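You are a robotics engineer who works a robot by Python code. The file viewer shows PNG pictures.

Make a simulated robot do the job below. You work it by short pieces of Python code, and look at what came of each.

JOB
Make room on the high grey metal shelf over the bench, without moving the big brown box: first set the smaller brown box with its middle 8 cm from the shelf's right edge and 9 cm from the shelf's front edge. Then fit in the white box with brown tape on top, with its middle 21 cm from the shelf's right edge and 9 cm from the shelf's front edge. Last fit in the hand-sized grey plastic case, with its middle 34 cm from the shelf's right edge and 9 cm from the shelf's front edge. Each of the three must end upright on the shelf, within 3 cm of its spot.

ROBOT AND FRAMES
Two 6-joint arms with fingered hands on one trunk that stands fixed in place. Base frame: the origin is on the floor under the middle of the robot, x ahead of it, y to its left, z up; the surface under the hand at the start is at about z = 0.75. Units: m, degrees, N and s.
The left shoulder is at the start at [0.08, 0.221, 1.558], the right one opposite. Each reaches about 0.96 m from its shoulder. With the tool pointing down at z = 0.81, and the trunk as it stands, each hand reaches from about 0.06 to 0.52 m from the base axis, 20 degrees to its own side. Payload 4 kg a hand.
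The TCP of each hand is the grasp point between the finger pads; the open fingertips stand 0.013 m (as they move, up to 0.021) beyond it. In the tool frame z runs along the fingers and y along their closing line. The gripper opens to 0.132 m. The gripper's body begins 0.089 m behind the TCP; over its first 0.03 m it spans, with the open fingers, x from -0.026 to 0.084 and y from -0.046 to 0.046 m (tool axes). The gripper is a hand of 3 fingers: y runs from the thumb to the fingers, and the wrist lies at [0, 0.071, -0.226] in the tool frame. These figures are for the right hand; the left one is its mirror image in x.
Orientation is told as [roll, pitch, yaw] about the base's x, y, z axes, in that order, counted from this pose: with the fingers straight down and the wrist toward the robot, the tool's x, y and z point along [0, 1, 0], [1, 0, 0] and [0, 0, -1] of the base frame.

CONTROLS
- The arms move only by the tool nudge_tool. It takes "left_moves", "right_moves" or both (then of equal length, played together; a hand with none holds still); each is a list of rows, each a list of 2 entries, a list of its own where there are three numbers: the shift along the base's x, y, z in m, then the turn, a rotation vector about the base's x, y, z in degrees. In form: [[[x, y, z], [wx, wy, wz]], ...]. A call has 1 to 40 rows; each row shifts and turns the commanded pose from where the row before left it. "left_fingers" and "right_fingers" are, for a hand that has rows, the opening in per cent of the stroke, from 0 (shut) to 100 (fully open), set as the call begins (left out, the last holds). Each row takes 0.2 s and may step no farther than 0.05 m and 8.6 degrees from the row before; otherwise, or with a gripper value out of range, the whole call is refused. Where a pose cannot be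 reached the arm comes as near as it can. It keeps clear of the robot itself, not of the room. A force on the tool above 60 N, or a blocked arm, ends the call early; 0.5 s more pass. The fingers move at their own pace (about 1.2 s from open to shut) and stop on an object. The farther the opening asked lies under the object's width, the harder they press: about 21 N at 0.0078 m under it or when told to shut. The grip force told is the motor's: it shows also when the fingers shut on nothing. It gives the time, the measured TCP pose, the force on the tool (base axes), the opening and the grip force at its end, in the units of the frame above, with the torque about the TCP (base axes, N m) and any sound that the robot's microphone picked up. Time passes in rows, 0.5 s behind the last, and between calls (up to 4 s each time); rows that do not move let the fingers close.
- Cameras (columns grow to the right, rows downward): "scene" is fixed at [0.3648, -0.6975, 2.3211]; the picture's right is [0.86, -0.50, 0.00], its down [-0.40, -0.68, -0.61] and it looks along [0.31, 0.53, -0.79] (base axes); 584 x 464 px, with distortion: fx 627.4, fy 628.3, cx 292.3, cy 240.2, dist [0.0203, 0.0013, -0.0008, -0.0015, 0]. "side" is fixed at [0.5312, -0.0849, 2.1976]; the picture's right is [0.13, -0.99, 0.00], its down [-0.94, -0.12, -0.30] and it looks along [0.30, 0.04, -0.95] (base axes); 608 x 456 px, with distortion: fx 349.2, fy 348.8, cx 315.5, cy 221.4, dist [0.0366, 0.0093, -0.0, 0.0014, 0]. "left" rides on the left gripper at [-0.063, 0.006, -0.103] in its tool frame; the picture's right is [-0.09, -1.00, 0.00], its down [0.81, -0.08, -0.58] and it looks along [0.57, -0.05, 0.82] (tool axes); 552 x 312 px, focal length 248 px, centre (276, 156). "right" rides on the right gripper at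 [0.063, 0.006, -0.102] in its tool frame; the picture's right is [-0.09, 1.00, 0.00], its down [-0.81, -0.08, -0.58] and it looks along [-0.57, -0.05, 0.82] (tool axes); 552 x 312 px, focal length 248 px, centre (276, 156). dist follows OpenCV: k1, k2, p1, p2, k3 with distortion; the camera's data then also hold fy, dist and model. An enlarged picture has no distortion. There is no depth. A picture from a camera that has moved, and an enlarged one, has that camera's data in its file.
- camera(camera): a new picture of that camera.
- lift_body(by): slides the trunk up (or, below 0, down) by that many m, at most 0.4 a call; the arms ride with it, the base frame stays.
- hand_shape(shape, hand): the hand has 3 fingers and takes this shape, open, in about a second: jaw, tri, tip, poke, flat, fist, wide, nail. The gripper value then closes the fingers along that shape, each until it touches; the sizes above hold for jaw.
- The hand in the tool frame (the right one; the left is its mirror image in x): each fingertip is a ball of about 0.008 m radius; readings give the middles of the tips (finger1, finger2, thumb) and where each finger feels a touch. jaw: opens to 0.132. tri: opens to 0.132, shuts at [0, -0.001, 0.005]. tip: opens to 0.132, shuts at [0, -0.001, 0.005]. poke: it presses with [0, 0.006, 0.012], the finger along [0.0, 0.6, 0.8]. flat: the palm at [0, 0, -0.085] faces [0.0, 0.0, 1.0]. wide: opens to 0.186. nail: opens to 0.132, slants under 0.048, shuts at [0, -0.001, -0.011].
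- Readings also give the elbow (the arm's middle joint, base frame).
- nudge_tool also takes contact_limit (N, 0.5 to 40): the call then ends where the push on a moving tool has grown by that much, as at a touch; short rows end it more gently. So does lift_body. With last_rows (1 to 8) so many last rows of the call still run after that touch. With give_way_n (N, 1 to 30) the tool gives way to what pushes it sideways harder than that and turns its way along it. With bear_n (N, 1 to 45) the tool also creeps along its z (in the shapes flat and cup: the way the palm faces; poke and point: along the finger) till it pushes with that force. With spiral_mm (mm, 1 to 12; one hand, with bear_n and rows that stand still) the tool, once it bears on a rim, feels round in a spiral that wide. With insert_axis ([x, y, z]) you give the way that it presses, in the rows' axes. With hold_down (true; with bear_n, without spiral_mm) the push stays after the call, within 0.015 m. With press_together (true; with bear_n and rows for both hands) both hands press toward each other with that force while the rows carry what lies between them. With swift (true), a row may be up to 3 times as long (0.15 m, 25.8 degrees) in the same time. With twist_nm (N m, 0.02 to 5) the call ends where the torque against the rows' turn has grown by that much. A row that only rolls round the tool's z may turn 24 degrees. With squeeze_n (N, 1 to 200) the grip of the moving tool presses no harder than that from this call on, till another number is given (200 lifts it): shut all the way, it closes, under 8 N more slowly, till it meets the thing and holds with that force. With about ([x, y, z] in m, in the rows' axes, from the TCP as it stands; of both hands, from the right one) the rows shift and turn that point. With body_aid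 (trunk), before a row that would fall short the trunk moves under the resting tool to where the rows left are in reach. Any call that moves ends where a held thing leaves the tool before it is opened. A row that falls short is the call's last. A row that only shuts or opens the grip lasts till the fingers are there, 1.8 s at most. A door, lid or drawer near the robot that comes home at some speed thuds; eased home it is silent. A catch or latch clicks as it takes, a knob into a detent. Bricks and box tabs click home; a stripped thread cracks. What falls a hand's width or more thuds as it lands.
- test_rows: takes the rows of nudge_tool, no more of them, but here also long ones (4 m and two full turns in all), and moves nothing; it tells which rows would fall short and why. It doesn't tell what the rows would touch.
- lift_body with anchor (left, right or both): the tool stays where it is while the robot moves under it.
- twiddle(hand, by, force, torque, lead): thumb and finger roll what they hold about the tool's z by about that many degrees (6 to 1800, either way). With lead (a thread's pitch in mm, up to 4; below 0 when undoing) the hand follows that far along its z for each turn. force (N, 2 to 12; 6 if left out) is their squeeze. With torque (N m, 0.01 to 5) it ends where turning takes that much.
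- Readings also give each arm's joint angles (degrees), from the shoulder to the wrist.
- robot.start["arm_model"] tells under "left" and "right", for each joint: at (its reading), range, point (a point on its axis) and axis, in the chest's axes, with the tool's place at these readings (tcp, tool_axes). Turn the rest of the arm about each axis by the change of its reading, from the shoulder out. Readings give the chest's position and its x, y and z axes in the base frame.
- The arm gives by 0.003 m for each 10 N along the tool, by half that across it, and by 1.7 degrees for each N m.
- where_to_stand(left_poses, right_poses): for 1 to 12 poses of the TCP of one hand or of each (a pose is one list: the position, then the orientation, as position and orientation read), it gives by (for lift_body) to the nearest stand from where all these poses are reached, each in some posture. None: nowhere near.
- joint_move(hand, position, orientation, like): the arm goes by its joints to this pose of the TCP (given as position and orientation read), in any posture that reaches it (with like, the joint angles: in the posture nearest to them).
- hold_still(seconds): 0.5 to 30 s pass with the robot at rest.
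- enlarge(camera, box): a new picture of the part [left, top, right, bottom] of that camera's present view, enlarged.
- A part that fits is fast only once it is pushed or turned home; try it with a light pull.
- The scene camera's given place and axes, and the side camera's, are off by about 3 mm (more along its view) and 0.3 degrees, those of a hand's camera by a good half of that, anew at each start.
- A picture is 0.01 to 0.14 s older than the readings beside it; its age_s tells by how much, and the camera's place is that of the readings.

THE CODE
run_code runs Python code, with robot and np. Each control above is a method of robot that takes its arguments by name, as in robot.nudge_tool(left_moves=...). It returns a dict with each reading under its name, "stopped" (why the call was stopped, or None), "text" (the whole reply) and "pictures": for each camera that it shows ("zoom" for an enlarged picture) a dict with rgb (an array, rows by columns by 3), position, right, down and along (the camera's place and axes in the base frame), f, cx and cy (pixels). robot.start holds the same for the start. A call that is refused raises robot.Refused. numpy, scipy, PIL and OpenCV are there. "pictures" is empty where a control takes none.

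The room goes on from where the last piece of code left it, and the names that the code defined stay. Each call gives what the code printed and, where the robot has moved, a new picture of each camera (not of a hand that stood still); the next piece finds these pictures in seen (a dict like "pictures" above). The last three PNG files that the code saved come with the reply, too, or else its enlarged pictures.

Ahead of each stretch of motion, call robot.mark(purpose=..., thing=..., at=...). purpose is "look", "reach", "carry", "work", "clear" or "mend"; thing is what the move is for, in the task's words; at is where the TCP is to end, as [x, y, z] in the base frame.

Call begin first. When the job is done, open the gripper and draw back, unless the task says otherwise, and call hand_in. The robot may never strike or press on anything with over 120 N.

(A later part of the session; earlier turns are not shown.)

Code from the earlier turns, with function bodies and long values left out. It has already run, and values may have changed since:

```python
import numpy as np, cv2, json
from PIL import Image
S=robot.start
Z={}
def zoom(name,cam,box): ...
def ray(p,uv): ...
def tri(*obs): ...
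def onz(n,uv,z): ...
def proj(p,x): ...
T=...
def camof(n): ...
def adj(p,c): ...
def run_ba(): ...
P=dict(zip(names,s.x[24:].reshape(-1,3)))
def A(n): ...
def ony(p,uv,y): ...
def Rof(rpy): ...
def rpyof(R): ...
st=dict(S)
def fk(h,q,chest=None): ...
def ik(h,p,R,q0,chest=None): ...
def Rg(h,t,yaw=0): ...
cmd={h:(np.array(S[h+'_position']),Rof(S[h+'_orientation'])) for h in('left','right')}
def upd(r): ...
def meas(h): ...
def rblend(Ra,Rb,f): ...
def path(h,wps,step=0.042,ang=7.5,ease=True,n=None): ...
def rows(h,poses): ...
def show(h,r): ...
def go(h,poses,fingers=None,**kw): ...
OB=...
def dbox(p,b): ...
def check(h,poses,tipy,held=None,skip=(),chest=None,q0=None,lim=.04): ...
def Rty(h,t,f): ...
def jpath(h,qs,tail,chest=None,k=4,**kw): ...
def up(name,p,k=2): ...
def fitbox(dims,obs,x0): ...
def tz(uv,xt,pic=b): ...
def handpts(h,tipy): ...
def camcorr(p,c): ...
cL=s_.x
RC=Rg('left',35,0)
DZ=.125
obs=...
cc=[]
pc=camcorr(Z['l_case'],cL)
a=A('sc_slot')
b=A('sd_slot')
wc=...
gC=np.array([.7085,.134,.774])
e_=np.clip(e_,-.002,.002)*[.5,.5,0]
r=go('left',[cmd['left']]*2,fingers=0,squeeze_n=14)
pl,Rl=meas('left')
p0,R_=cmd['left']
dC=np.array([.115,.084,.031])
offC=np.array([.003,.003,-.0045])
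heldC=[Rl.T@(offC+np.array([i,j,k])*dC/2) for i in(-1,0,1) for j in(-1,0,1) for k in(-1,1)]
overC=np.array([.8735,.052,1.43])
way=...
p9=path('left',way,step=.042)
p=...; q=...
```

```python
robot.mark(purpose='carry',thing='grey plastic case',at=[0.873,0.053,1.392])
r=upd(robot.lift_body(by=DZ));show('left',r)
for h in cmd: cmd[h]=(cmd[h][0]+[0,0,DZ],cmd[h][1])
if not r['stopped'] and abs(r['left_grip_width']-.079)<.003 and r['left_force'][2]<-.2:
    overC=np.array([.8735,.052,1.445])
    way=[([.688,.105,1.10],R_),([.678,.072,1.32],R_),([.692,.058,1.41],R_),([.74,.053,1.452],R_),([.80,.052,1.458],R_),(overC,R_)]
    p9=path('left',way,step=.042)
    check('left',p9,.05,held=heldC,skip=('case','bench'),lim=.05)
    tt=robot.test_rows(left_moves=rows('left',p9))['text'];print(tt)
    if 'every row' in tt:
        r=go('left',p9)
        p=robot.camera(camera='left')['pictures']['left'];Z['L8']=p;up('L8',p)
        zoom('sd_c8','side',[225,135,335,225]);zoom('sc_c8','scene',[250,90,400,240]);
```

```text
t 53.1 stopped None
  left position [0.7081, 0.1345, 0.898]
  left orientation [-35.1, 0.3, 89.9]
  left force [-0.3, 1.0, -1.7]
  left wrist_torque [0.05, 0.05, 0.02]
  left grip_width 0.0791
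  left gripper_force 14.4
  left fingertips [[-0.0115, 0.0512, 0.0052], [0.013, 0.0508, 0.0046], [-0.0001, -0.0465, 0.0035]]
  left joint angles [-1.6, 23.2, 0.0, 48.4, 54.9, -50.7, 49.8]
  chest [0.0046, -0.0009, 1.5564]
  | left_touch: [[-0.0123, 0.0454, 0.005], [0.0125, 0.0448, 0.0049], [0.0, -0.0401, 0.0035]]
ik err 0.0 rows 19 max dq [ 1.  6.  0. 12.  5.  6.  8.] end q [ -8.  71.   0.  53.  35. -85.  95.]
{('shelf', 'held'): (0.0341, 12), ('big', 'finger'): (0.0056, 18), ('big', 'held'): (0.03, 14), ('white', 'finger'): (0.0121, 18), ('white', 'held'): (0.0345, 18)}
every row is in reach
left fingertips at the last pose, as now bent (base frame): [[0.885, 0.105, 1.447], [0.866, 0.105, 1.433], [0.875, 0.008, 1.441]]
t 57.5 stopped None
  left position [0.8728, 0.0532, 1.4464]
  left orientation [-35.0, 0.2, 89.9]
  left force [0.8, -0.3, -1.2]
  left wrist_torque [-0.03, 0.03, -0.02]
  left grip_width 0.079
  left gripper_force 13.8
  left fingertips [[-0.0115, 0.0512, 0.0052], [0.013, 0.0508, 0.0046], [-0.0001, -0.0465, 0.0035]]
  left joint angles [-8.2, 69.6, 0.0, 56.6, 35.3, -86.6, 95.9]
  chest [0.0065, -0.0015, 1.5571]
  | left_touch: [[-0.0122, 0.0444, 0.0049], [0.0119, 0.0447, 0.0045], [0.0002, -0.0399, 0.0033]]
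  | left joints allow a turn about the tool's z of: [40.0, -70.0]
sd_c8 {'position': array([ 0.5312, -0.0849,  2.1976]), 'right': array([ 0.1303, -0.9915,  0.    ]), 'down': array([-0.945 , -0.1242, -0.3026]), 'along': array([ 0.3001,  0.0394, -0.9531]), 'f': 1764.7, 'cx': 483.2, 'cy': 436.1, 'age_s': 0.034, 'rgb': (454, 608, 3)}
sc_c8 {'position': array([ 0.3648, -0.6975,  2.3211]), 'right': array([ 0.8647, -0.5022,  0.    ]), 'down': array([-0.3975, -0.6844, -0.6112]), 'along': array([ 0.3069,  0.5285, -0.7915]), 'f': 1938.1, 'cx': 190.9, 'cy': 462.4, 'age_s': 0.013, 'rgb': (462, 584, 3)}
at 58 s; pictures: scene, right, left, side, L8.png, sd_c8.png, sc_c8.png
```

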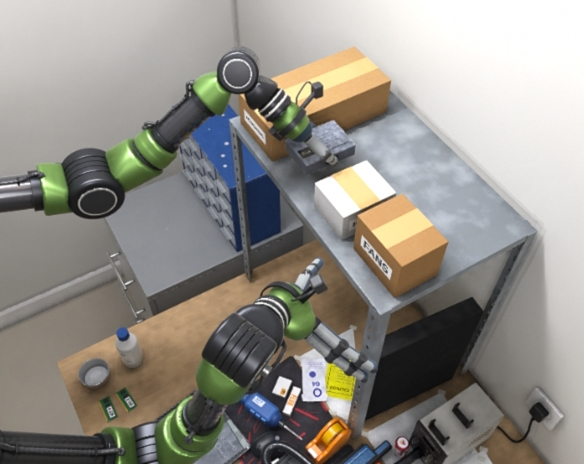

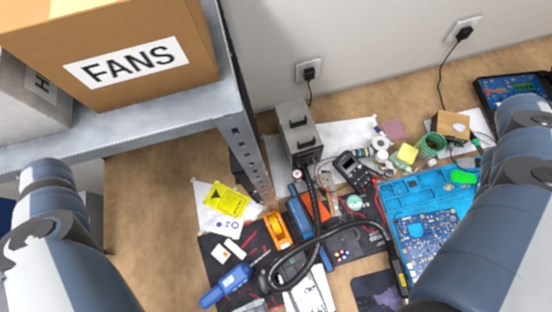

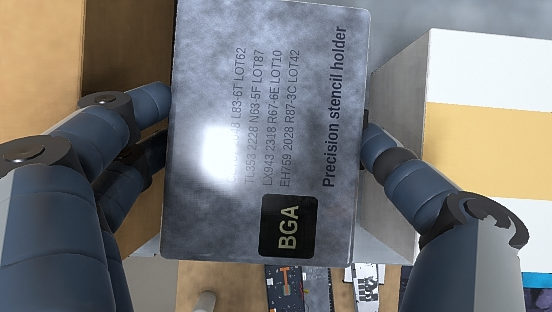

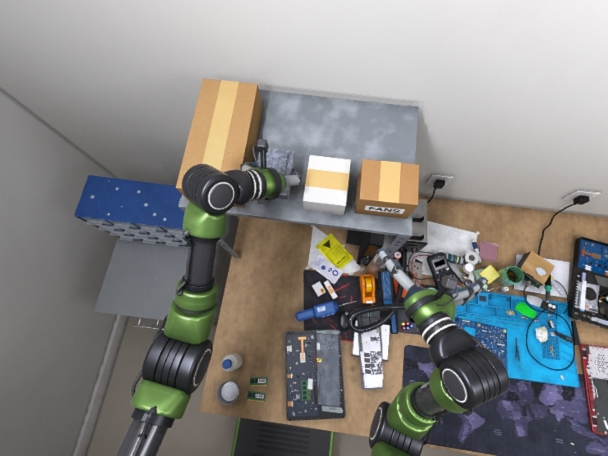

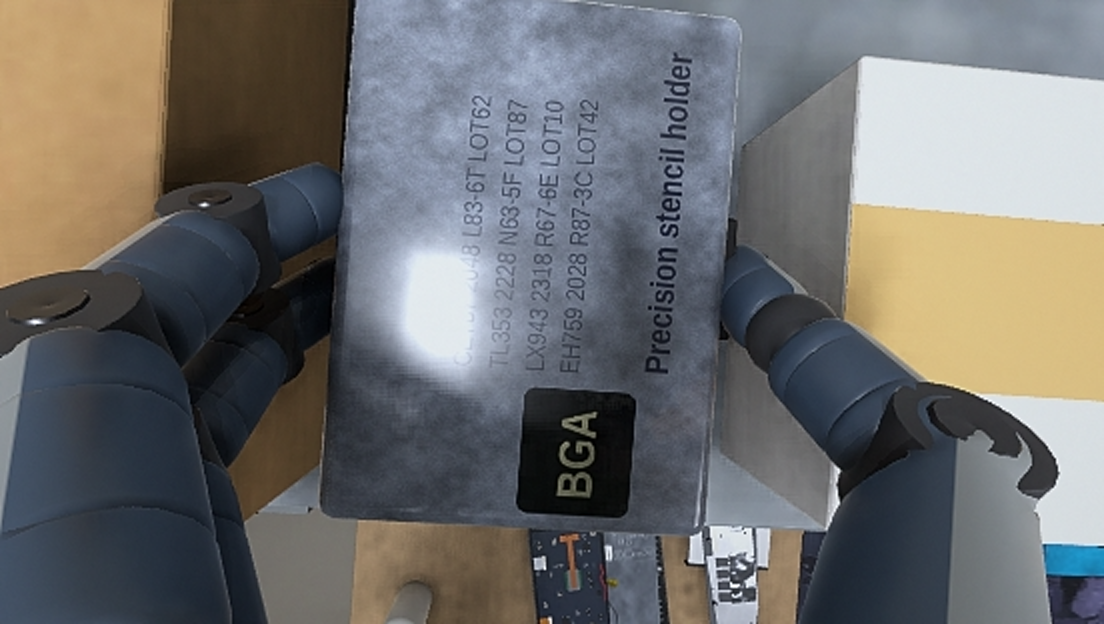

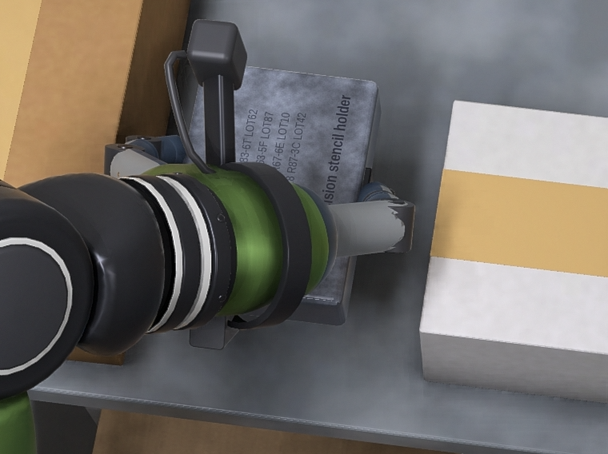

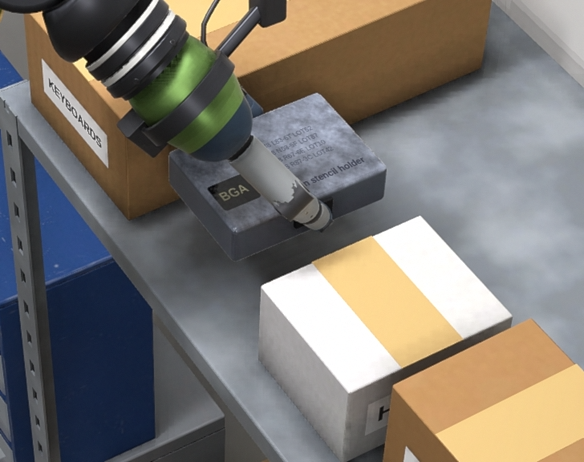

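```python
pl,Rl=meas('left');b=A('sd_c8');a=A('sc_c8');p=camcorr(Z['L8'],cL)
k1=onz(b,(414,226),pl[2]+.039);k2=onz(b,(105,158),pl[2]+.049)
print('thumb outer',k1,k1-pl,'finger outer',k2,k2-pl)
print('finger j2 outer, hand cam',tz((79,100),-.021,p),'thumb j1 outer',tz((528,235),-.009,p))
print('white left',onz(b,(453,100),1.4414),onz(b,(419,331),1.4414),'big right',onz(b,(130,40),1.46),onz(b,(104,170),1.46))
vC=fitbox(dC,[(a,(1,1,1),(318,92)),(a,(1,-1,1),(387,166)),(a,(-1,-1,1),(232,228)),(a,(-1,-1,-1),(231,261)),(b,(1,-1,1),(377,81)),(p,(-1,1,1),(160,259)),(p,(-1,-1,1),(352,268)),(p,(1,-1,1),(371,8))],[.876,.056,1.44])
print(vC[:3]-pl)
```

```text
thumb outer [ 0.8457 -0.016   1.4854] [-0.0271 -0.0692  0.039 ] finger outer [0.8557 0.1217 1.4954] [-0.0171  0.0685  0.049 ]
finger j2 outer, hand cam [-0.021   0.0669 -0.0208] thumb j1 outer [-0.009  -0.0701 -0.0557]
white left [ 0.9326 -0.0208  1.4414] [ 0.8138 -0.0213  1.4414] big right [0.934  0.1324 1.46  ] [0.8661 0.1315 1.46  ]
centre [0.8744 0.0567 1.4382] rot [-2.2  0.9 -0.1] rms 2.07
[ 0.0016  0.0035 -0.0082]
at 58 s; pictures: none, as the robot has not moved
```

```python
p0,R_=cmd['left']
tC=p0+[.001,.001,0]
robot.mark(purpose='carry',thing='grey plastic case',at=[0.874,0.054,1.393])
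r=go('left',[(np.array([tC[0],tC[1],z]),R_) for z in(1.436,1.424,1.412,1.402,1.397,1.394,1.391,1.388,1.385)],contact_limit=3.0)
zoom('sd_c9','side',[225,135,335,225]);zoom('sc_c9','scene',[250,90,400,240]);
```

```text
t 60.7 stopped stopped in row 9 (left hand): the force on the tool changed by as much as was asked; the commanded pose now lies on the row's line, as far along as the tool got
  left position [0.8738, 0.0535, 1.3928]
  left orientation [-35.1, 0.1, 89.9]
  left force [-0.3, 0.0, 0.6]
  left wrist_torque [0.05, 0.02, -0.01]
  left grip_width 0.079
  left gripper_force 14.3
  left fingertips [[-0.0115, 0.0512, 0.0052], [0.013, 0.0508, 0.0046], [-0.0001, -0.0465, 0.0035]]
  left joint angles [-8.2, 64.6, 0.0, 57.3, 35.4, -83.1, 93.4]
  chest [0.0062, -0.0017, 1.5571]
  | left_touch: [[-0.0102, 0.0449, 0.0054], [0.0122, 0.0447, 0.005], [0.0001, -0.0399, 0.0043]]
  | left joints allow a turn about the tool's z of: [50.0, -70.0]
  | stopped in row 9 (left hand): the force on the tool changed by as much as was asked; the commanded pose now lies on the row's line, as far along as the tool got
sd_c9 {'position': array([ 0.5312, -0.0849,  2.1976]), 'right': array([ 0.1303, -0.9915,  0.    ]), 'down': array([-0.945 , -0.1242, -0.3026]), 'along': array([ 0.3001,  0.0394, -0.9531]), 'f': 1764.7, 'cx': 483.2, 'cy': 436.1, 'age_s': 0.03, 'rgb': (454, 608, 3)}
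sc_c9 {'position': array([ 0.3648, -0.6975,  2.3211]), 'right': array([ 0.8647, -0.5022,  0.    ]), 'down': array([-0.3975, -0.6844, -0.6112]), 'along': array([ 0.3069,  0.5285, -0.7915]), 'f': 1938.1, 'cx': 190.9, 'cy': 462.4, 'age_s': 0.042, 'rgb': (462, 584, 3)}
at 61 s; pictures: scene, left, side, sd_c9.png, sc_c9.png
```

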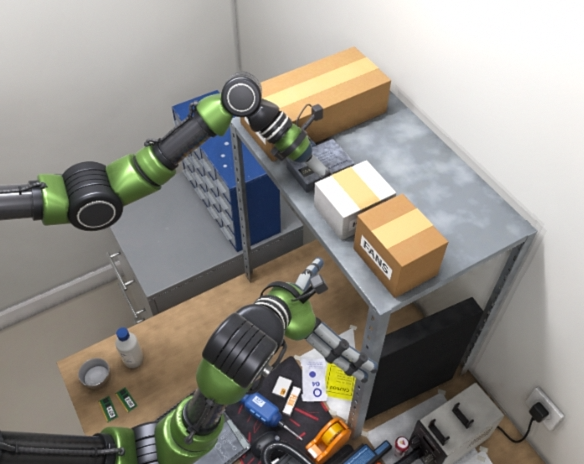

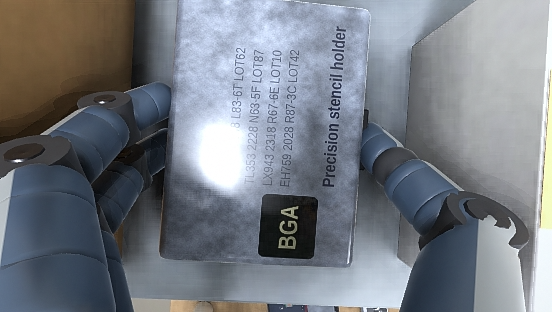

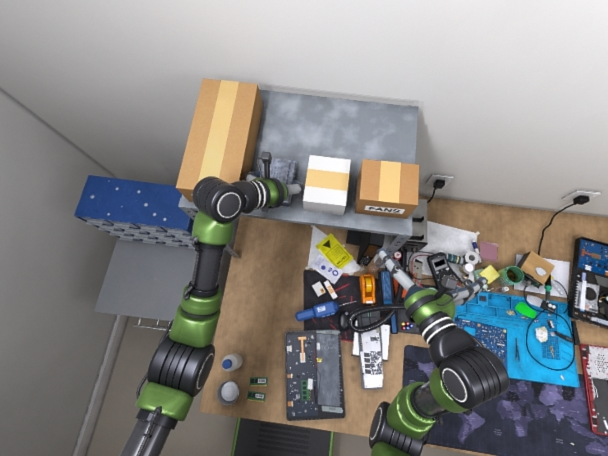

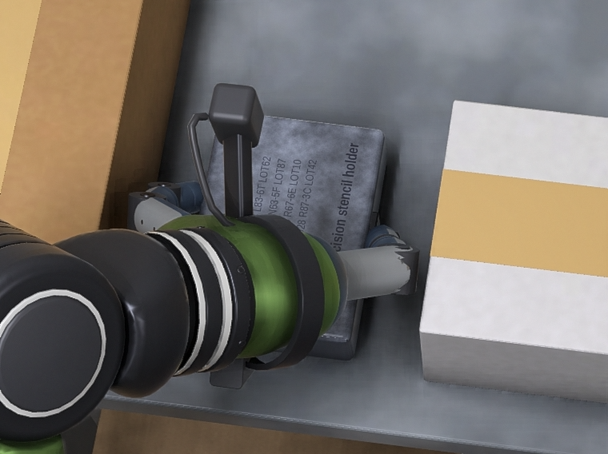

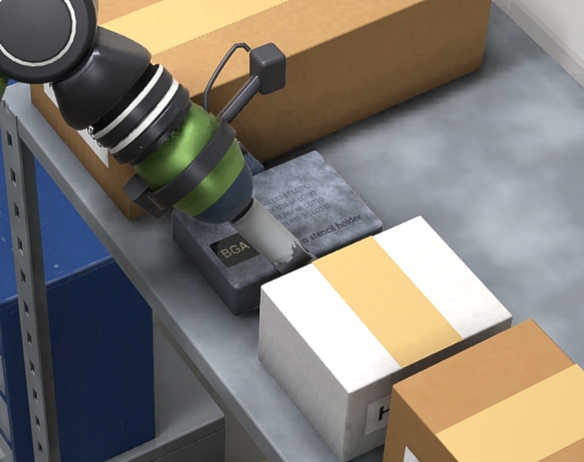

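```python
p0,R_=cmd['left']
parkL=np.array([.69,.16,1.46])
o1=path('left',[(p0+[-.012,0,.03],R_),(p0+[-.055,0,.088],R_)],n=4)
sv=cmd['left'];cmd['left']=o1[-1]
o2=path('left',[([.755,.085,1.495],Rg('left',43,0)),(parkL,Rg('left',53,5))],step=.04)
cmd['left']=sv
OB['case']=([.818,.015,1.37],[.933,.099,1.403])
check('left',o1,.056,lim=.03);check('left',o2,.075,lim=.04)
tt=robot.test_rows(left_moves=rows('left',o1+o2))['text'];print(tt)
if 'every row' in tt:
    robot.mark(purpose='clear',thing='grey plastic case',at=[float(x) for x in parkL])
    r=go('left',[(p0+[0,.0005,.0005],R_)],fingers=73)
    if r['left_grip_width']>.092 and not r['stopped']:
        r=go('left',o1)
        if not r['stopped']: r=go('left',o2,fingers=100)
    zoom('sd_end','side',[165,120,435,260]);zoom('sc_end','scene',[250,100,470,320]);
```

```text
ik err 0.0 rows 4 max dq [0. 0. 0. 6. 0. 5. 4.] end q [ -9.  66.   0.  72.  35. -96. 103.]
{('shelf', 'finger'): (0.0216, 0), ('big', 'finger'): (-0.0024, 0), ('white', 'finger'): (-0.0001, 0), ('case', 'finger'): (0.0025, 0)}
ik err 0.0 rows 6 max dq [ 2.  6.  0. 13.  1.  3.  1.] end q [  -1.   39.    0.  120.   36. -101.  102.]
{('big', 'finger'): (0.0095, 0), ('white', 'finger'): (0.0364, 0)}
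every row is in reach
left fingertips at the last pose, as now bent (base frame): [[0.696, 0.213, 1.467], [0.682, 0.212, 1.447], [0.697, 0.116, 1.458]]
t 62.5 stopped None
  left position [0.8737, 0.0549, 1.3915]
  left orientation [-35.1, 0.2, 89.9]
  left force [-0.7, -0.5, -0.4]
  left wrist_torque [-0.01, 0.0, 0.0]
  left grip_width 0.0954
  left gripper_force 0.0
  left fingertips [[-0.0121, 0.0571, 0.0051], [0.0125, 0.0558, 0.005], [0.0002, -0.0573, 0.0033]]
  left joint angles [-8.1, 64.6, 0.0, 57.4, 35.6, -83.2, 93.3]
  chest [0.0062, -0.0017, 1.5571]
  | left joints allow a turn about the tool's z of: [50.0, -70.0]
t 63.8 stopped None
  left position [0.8192, 0.0543, 1.4821]
  left orientation [-35.2, 0.2, 89.9]
  left force [0.6, 0.4, 0.0]
  left wrist_torque [0.02, -0.05, -0.01]
  left grip_width 0.0954
  left gripper_force 0.0
  left fingertips [[-0.0121, 0.0571, 0.0051], [0.0125, 0.0558, 0.005], [0.0002, -0.0573, 0.0033]]
  left joint angles [-8.9, 65.4, 0.0, 73.3, 35.0, -96.4, 103.5]
  chest [0.006, -0.0018, 1.5571]
  | left joints allow a turn about the tool's z of: [40.0, -70.0]
t 65.5 stopped None
  left position [0.6862, 0.1621, 1.4582]
  left orientation [-53.2, 0.2, 95.0]
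  left force [0.6, -0.2, -0.2]
  left wrist_torque [0.02, -0.01, 0.04]
  left grip_width 0.131
  left gripper_force 0.0
  left fingertips [[-0.0119, 0.0748, 0.0052], [0.0121, 0.0741, 0.0046], [-0.0002, -0.0746, 0.0037]]
  left joint angles [-0.5, 38.5, 0.0, 121.4, 36.4, -101.2, 102.5]
  chest [0.0045, -0.0004, 1.557]
  | left joints allow a turn about the tool's z of: [20.0, -70.0]
sd_end {'position': array([ 0.5312, -0.0849,  2.1976]), 'right': array([ 0.1303, -0.9915,  0.    ]), 'down': array([-0.945 , -0.1242, -0.3026]), 'along': array([ 0.3001,  0.0394, -0.9531]), 'f': 790.9, 'cx': 338.9, 'cy': 297.9, 'age_s': 0.04, 'rgb': (454, 608, 3)}
sc_end {'position': array([ 0.3648, -0.6975,  2.3211]), 'right': array([ 0.8647, -0.5022,  0.    ]), 'down': array([-0.3975, -0.6844, -0.6112]), 'along': array([ 0.3069,  0.5285, -0.7915]), 'f': 1320.9, 'cx': 149.4, 'cy': 294.2, 'age_s': 0.019, 'rgb': (462, 584, 3)}
at 66 s; pictures: scene, left, side, sd_end.png, sc_end.png
```

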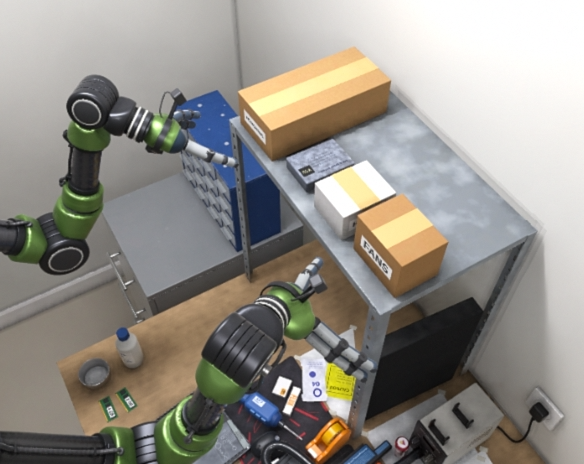

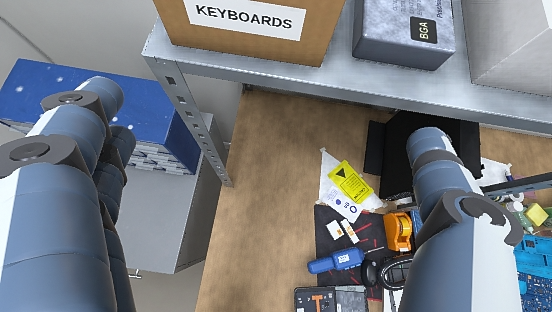

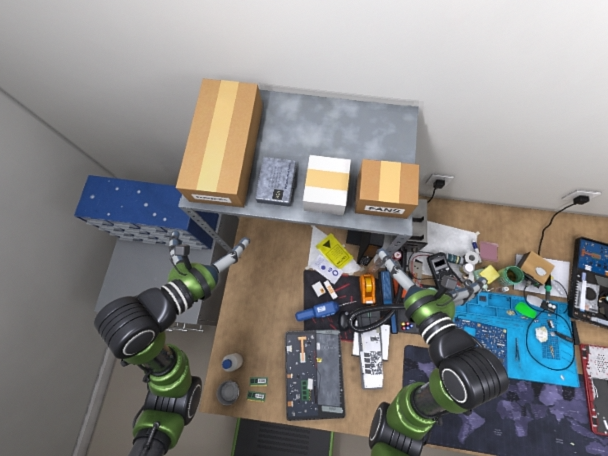

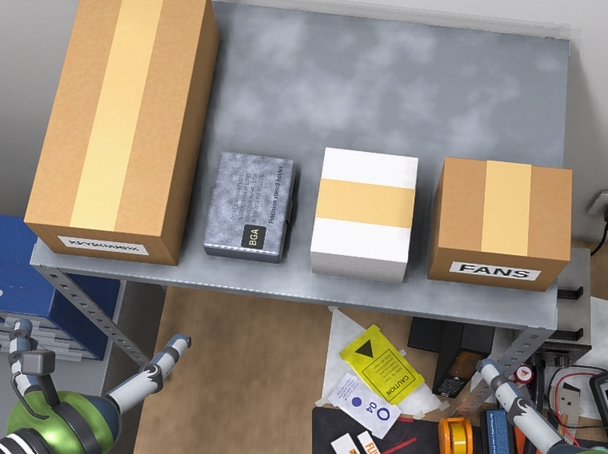

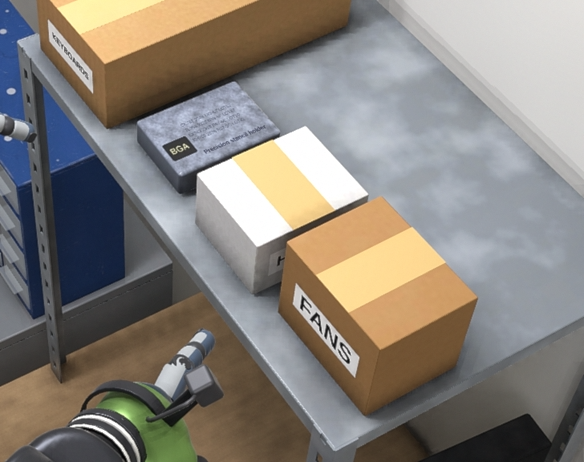

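```python
a=A('sc_end');b=A('sd_end')
cs={'brown':(((381,196),(445,157)),((478,296),(572,169)),((377,350),(570,258)),((287,241),(437,248))),
'white':(((307,126),(326,148)),((368,194),(418,157)),((257,246),(407,263)),((197,173),(310,252))),
'case':(((233,81),(221,152)),((280,129),(294,159)),((180,174),(281,254)),((137,119),(204,246)))}
for (k,v),want in zip(cs.items(),(.08,.21,.34)):
    X=np.array([tri((a,u),(b,w))[0] for u,w in v]);c=X.mean(0)
    print(k,'from right %.3f (want %.2f) from front %.3f (want 0.09)'%(c[1]+.288,want,c[0]-.7855),'top z',X[:,2])
print('big',tri((a,(104,40)),(b,(162,232)))[0],tri((a,(107,127)),(b,(177,266)))[0],P['big top FR'],P['big bot FR'])
i0=np.array(S['pictures']['side']['rgb']).astype(float);i1=np.array(seen['side']['rgb']).astype(float)
d=np.abs(cv2.GaussianBlur(i0,(3,3),0)-cv2.GaussianBlur(i1,(3,3),0)).max(2)
Image.fromarray(cv2.resize(np.clip(d*4,0,255).astype(np.uint8),None,fx=2,fy=2)).save('diff.png')
```

```text
brown from right 0.077 (want 0.08) from front 0.088 (want 0.09) top z [1.4697 1.4721 1.4715 1.47  ]
white from right 0.217 (want 0.21) from front 0.088 (want 0.09) top z [1.4402 1.4416 1.4423 1.4417]
case from right 0.343 (want 0.34) from front 0.089 (want 0.09) top z [1.4018 1.4059 1.4075 1.4077]
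big [0.7931 0.1142 1.5033] [0.8016 0.1267 1.3768] [0.8025 0.1272 1.4604] [0.8027 0.1277 1.3728]
at 66 s; pictures: diff.png
```

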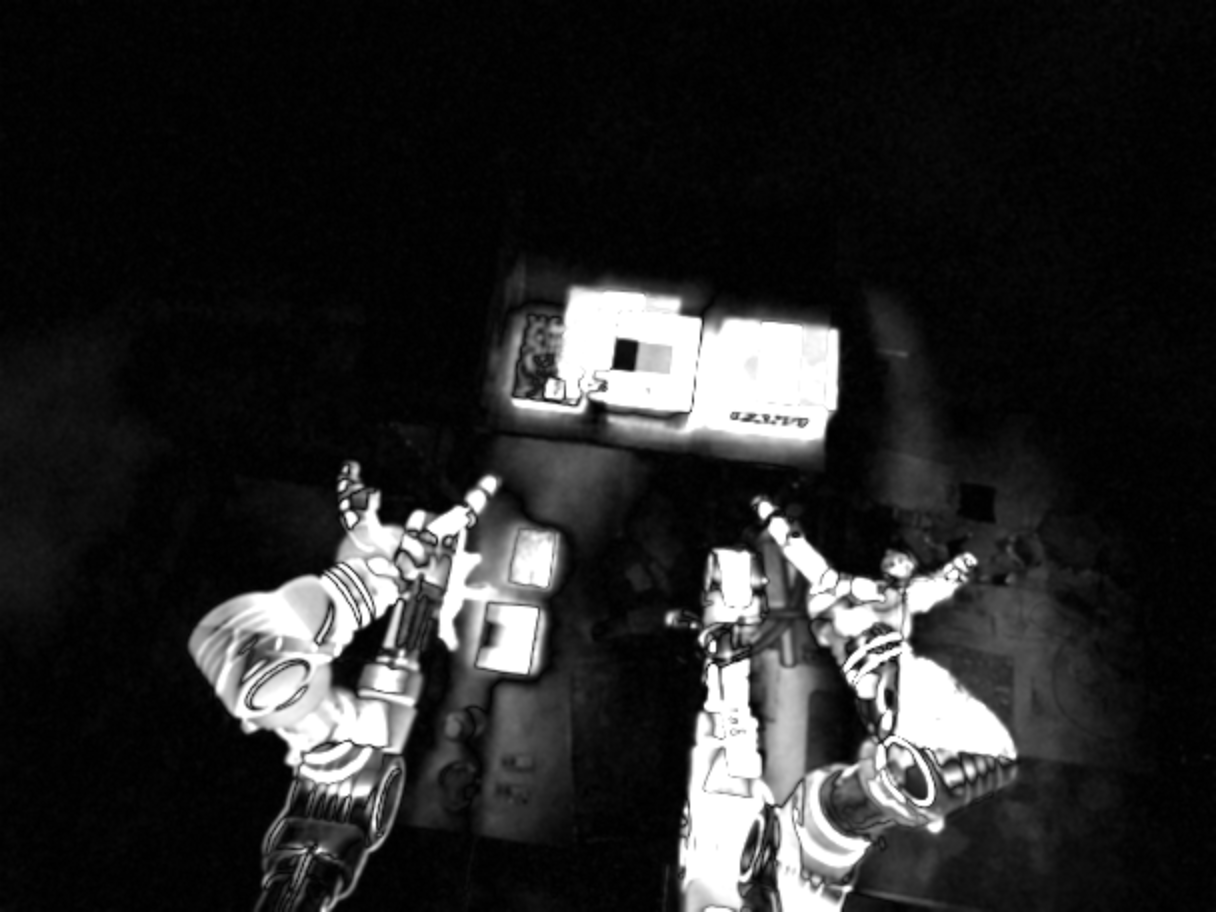

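Request:
hand_in()

```text
Handed in.
```

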